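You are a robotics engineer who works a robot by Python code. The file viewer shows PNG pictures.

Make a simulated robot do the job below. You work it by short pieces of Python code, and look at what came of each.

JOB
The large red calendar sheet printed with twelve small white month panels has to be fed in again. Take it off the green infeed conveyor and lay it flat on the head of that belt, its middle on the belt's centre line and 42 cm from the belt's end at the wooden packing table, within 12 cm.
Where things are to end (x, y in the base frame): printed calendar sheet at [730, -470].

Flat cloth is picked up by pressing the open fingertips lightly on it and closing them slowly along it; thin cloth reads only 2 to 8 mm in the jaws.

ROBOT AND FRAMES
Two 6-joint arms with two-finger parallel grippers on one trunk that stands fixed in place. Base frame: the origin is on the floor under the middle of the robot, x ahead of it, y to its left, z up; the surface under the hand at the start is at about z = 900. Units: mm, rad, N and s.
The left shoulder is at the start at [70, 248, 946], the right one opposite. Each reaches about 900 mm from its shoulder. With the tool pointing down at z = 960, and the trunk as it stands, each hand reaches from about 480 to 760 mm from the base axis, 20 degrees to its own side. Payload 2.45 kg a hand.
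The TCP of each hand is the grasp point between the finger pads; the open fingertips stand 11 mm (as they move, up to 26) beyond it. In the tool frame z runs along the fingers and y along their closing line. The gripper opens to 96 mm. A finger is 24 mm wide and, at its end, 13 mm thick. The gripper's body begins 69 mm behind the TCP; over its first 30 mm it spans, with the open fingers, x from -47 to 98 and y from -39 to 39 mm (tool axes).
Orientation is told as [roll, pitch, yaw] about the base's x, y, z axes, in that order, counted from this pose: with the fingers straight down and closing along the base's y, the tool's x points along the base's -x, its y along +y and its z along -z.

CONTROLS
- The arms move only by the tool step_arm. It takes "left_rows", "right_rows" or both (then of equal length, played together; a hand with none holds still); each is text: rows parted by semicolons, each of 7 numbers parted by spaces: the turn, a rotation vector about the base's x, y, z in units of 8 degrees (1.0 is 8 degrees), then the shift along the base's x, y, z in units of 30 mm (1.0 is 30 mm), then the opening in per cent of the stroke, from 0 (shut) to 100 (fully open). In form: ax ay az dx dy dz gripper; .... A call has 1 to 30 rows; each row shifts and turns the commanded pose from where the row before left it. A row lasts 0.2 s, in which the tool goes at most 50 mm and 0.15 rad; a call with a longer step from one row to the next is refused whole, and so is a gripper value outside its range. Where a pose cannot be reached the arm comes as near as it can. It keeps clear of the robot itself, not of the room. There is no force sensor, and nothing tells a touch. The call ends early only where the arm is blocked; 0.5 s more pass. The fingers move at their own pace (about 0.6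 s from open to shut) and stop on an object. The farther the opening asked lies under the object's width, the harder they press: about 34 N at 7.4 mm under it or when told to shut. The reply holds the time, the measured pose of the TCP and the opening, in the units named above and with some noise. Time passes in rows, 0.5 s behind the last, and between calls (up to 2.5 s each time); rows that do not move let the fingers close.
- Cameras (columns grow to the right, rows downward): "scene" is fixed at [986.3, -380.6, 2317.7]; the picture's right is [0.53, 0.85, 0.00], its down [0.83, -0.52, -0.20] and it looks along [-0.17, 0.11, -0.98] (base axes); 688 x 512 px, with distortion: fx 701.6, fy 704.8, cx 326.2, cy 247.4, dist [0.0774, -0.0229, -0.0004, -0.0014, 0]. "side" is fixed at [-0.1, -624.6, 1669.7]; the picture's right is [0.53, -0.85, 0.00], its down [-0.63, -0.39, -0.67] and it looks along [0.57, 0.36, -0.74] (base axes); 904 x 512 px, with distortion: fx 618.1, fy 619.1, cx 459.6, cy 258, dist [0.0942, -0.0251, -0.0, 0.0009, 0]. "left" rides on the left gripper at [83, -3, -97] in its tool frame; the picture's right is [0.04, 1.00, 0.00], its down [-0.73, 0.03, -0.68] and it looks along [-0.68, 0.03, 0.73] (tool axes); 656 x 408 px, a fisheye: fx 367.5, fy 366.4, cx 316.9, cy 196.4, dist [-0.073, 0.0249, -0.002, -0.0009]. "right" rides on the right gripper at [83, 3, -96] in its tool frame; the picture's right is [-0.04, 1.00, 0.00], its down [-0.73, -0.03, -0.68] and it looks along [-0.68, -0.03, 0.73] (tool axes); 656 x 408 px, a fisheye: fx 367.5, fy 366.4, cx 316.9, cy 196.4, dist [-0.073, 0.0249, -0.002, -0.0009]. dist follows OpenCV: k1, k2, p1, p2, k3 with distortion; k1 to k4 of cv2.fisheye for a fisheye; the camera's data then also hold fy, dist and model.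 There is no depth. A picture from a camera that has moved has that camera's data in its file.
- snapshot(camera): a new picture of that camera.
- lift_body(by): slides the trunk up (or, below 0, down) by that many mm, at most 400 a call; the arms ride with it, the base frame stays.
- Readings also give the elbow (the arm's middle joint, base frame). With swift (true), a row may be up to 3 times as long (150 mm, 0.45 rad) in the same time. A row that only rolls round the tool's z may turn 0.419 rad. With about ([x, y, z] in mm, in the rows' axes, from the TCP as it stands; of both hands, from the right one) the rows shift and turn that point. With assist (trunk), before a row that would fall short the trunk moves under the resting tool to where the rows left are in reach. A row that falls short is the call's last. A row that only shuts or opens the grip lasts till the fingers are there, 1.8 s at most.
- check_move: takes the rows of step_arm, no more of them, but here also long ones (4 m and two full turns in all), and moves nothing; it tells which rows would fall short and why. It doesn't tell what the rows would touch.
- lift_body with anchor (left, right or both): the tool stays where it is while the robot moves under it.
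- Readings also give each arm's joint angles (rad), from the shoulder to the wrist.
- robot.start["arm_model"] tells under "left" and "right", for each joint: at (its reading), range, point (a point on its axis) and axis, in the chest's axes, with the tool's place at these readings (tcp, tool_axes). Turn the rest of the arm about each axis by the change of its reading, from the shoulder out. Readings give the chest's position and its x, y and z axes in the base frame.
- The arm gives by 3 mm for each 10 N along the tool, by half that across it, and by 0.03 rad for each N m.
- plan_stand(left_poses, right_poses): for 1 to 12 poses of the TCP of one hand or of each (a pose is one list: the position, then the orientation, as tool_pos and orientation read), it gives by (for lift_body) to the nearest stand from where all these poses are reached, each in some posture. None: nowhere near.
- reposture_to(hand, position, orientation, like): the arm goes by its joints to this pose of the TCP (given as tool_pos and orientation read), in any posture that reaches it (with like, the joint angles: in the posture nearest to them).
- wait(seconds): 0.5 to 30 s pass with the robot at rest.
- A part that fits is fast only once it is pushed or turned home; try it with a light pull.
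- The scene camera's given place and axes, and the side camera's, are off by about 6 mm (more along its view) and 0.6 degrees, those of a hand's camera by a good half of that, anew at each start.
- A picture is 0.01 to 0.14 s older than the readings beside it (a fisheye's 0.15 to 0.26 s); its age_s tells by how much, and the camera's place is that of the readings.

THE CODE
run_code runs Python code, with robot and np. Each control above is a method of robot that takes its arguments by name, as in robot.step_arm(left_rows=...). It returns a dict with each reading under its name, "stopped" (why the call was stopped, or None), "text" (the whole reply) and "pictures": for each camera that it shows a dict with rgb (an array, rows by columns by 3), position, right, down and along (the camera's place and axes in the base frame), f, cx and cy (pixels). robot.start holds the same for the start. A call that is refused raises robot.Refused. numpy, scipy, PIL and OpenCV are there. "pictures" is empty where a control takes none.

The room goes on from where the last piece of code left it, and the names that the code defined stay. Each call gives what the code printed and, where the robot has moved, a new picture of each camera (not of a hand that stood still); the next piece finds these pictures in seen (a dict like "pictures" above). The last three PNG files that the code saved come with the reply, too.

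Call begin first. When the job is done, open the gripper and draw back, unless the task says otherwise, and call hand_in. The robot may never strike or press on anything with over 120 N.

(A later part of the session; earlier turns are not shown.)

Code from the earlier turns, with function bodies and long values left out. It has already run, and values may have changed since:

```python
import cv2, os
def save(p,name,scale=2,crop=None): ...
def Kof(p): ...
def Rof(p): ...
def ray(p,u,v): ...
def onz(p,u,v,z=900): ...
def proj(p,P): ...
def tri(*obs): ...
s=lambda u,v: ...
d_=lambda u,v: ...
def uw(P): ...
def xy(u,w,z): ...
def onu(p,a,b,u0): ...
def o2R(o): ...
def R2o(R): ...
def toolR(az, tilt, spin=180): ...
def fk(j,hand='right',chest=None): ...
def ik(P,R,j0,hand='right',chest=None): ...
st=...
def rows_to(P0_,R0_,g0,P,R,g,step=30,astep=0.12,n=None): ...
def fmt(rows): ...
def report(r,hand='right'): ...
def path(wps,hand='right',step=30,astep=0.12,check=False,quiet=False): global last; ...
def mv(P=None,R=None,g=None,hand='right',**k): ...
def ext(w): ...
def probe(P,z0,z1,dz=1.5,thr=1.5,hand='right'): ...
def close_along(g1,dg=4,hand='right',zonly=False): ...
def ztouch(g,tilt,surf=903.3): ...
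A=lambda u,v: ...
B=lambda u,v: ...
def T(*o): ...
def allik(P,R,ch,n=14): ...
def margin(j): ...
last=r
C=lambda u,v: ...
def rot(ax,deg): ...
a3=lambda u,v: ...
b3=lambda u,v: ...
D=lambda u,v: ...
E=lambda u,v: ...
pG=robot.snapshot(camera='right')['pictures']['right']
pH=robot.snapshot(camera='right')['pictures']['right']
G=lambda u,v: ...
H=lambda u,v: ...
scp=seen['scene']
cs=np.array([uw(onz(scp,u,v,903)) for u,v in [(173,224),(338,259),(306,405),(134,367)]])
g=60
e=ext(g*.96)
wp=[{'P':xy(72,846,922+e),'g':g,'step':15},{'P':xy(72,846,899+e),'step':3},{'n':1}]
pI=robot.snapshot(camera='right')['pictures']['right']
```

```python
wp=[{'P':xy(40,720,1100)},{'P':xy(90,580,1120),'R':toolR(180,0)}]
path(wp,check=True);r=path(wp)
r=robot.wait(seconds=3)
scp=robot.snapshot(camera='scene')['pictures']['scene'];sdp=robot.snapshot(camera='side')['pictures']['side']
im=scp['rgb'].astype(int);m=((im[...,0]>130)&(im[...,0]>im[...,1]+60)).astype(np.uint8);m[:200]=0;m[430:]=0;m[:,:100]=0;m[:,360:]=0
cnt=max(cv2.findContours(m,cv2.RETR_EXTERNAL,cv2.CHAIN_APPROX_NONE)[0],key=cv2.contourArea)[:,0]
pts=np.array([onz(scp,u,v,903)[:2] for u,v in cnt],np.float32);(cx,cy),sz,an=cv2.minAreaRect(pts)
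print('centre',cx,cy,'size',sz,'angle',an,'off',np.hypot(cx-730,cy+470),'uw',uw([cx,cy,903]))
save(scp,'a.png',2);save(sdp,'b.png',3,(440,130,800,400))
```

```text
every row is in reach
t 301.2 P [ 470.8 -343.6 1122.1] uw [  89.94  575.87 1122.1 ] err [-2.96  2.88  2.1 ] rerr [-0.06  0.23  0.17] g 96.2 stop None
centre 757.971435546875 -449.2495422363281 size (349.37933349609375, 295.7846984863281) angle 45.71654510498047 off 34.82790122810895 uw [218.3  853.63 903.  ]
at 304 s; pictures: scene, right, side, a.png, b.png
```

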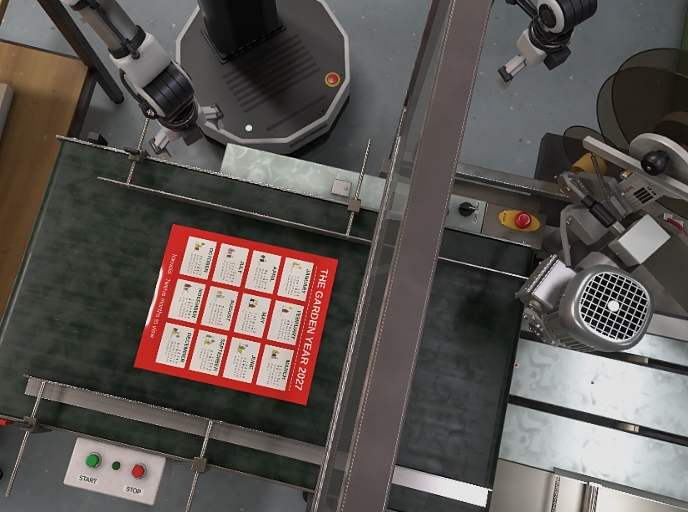

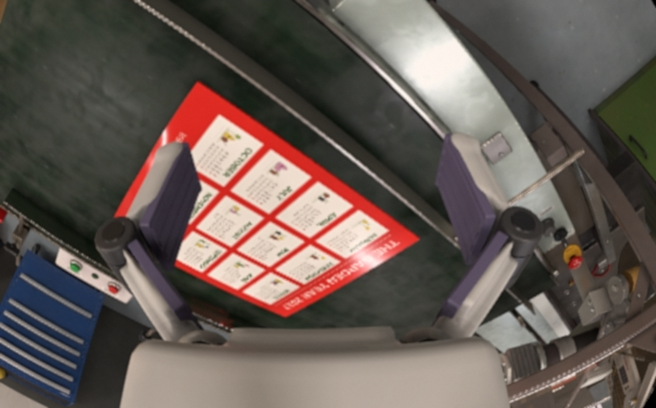

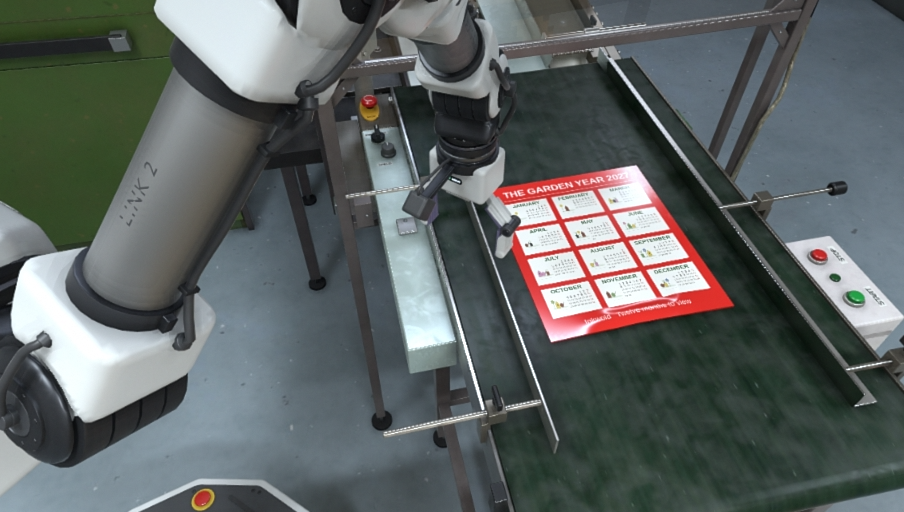

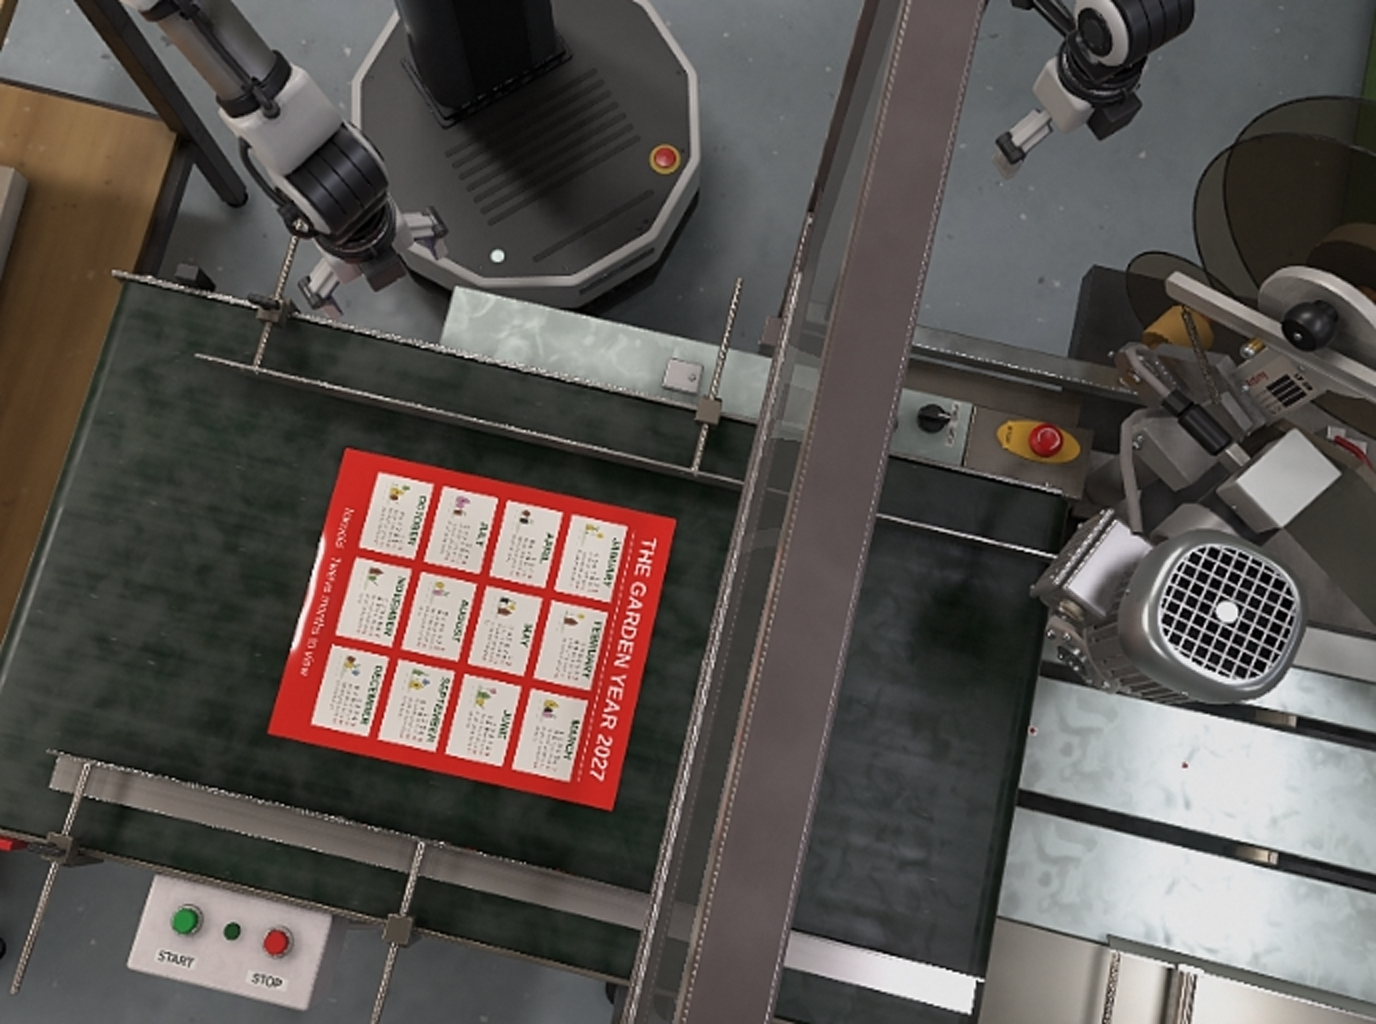

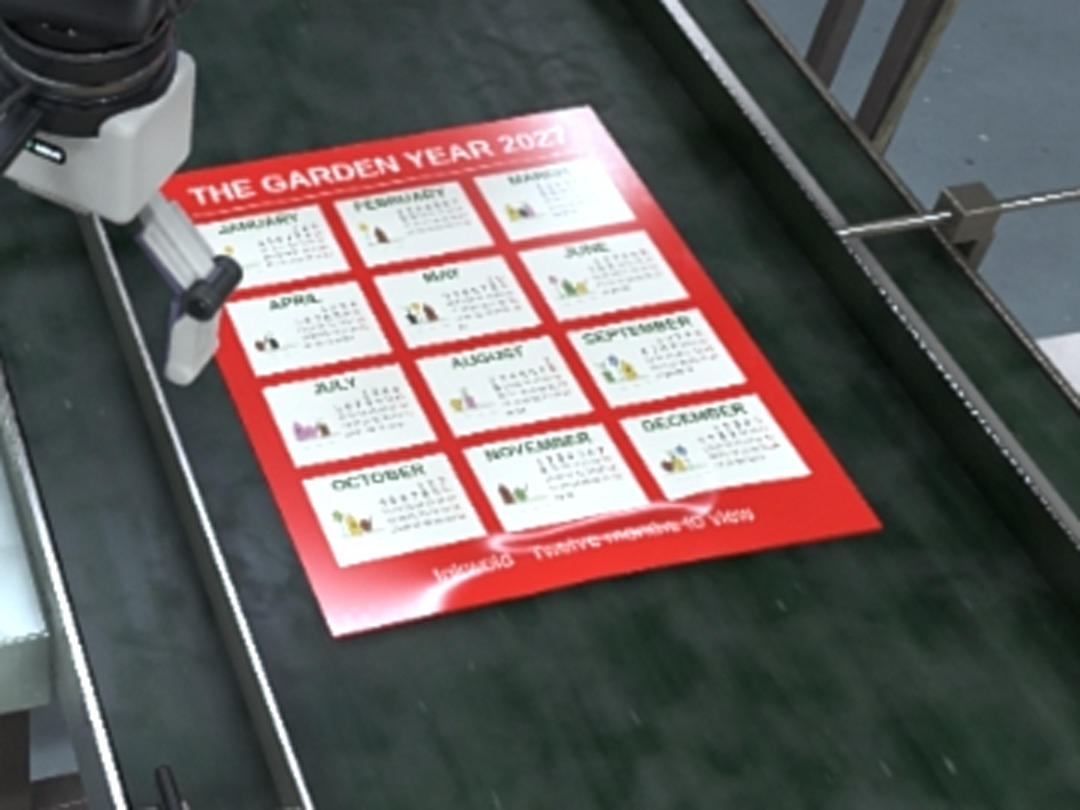

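Request:
hand_in()

```text
Handed in.
```

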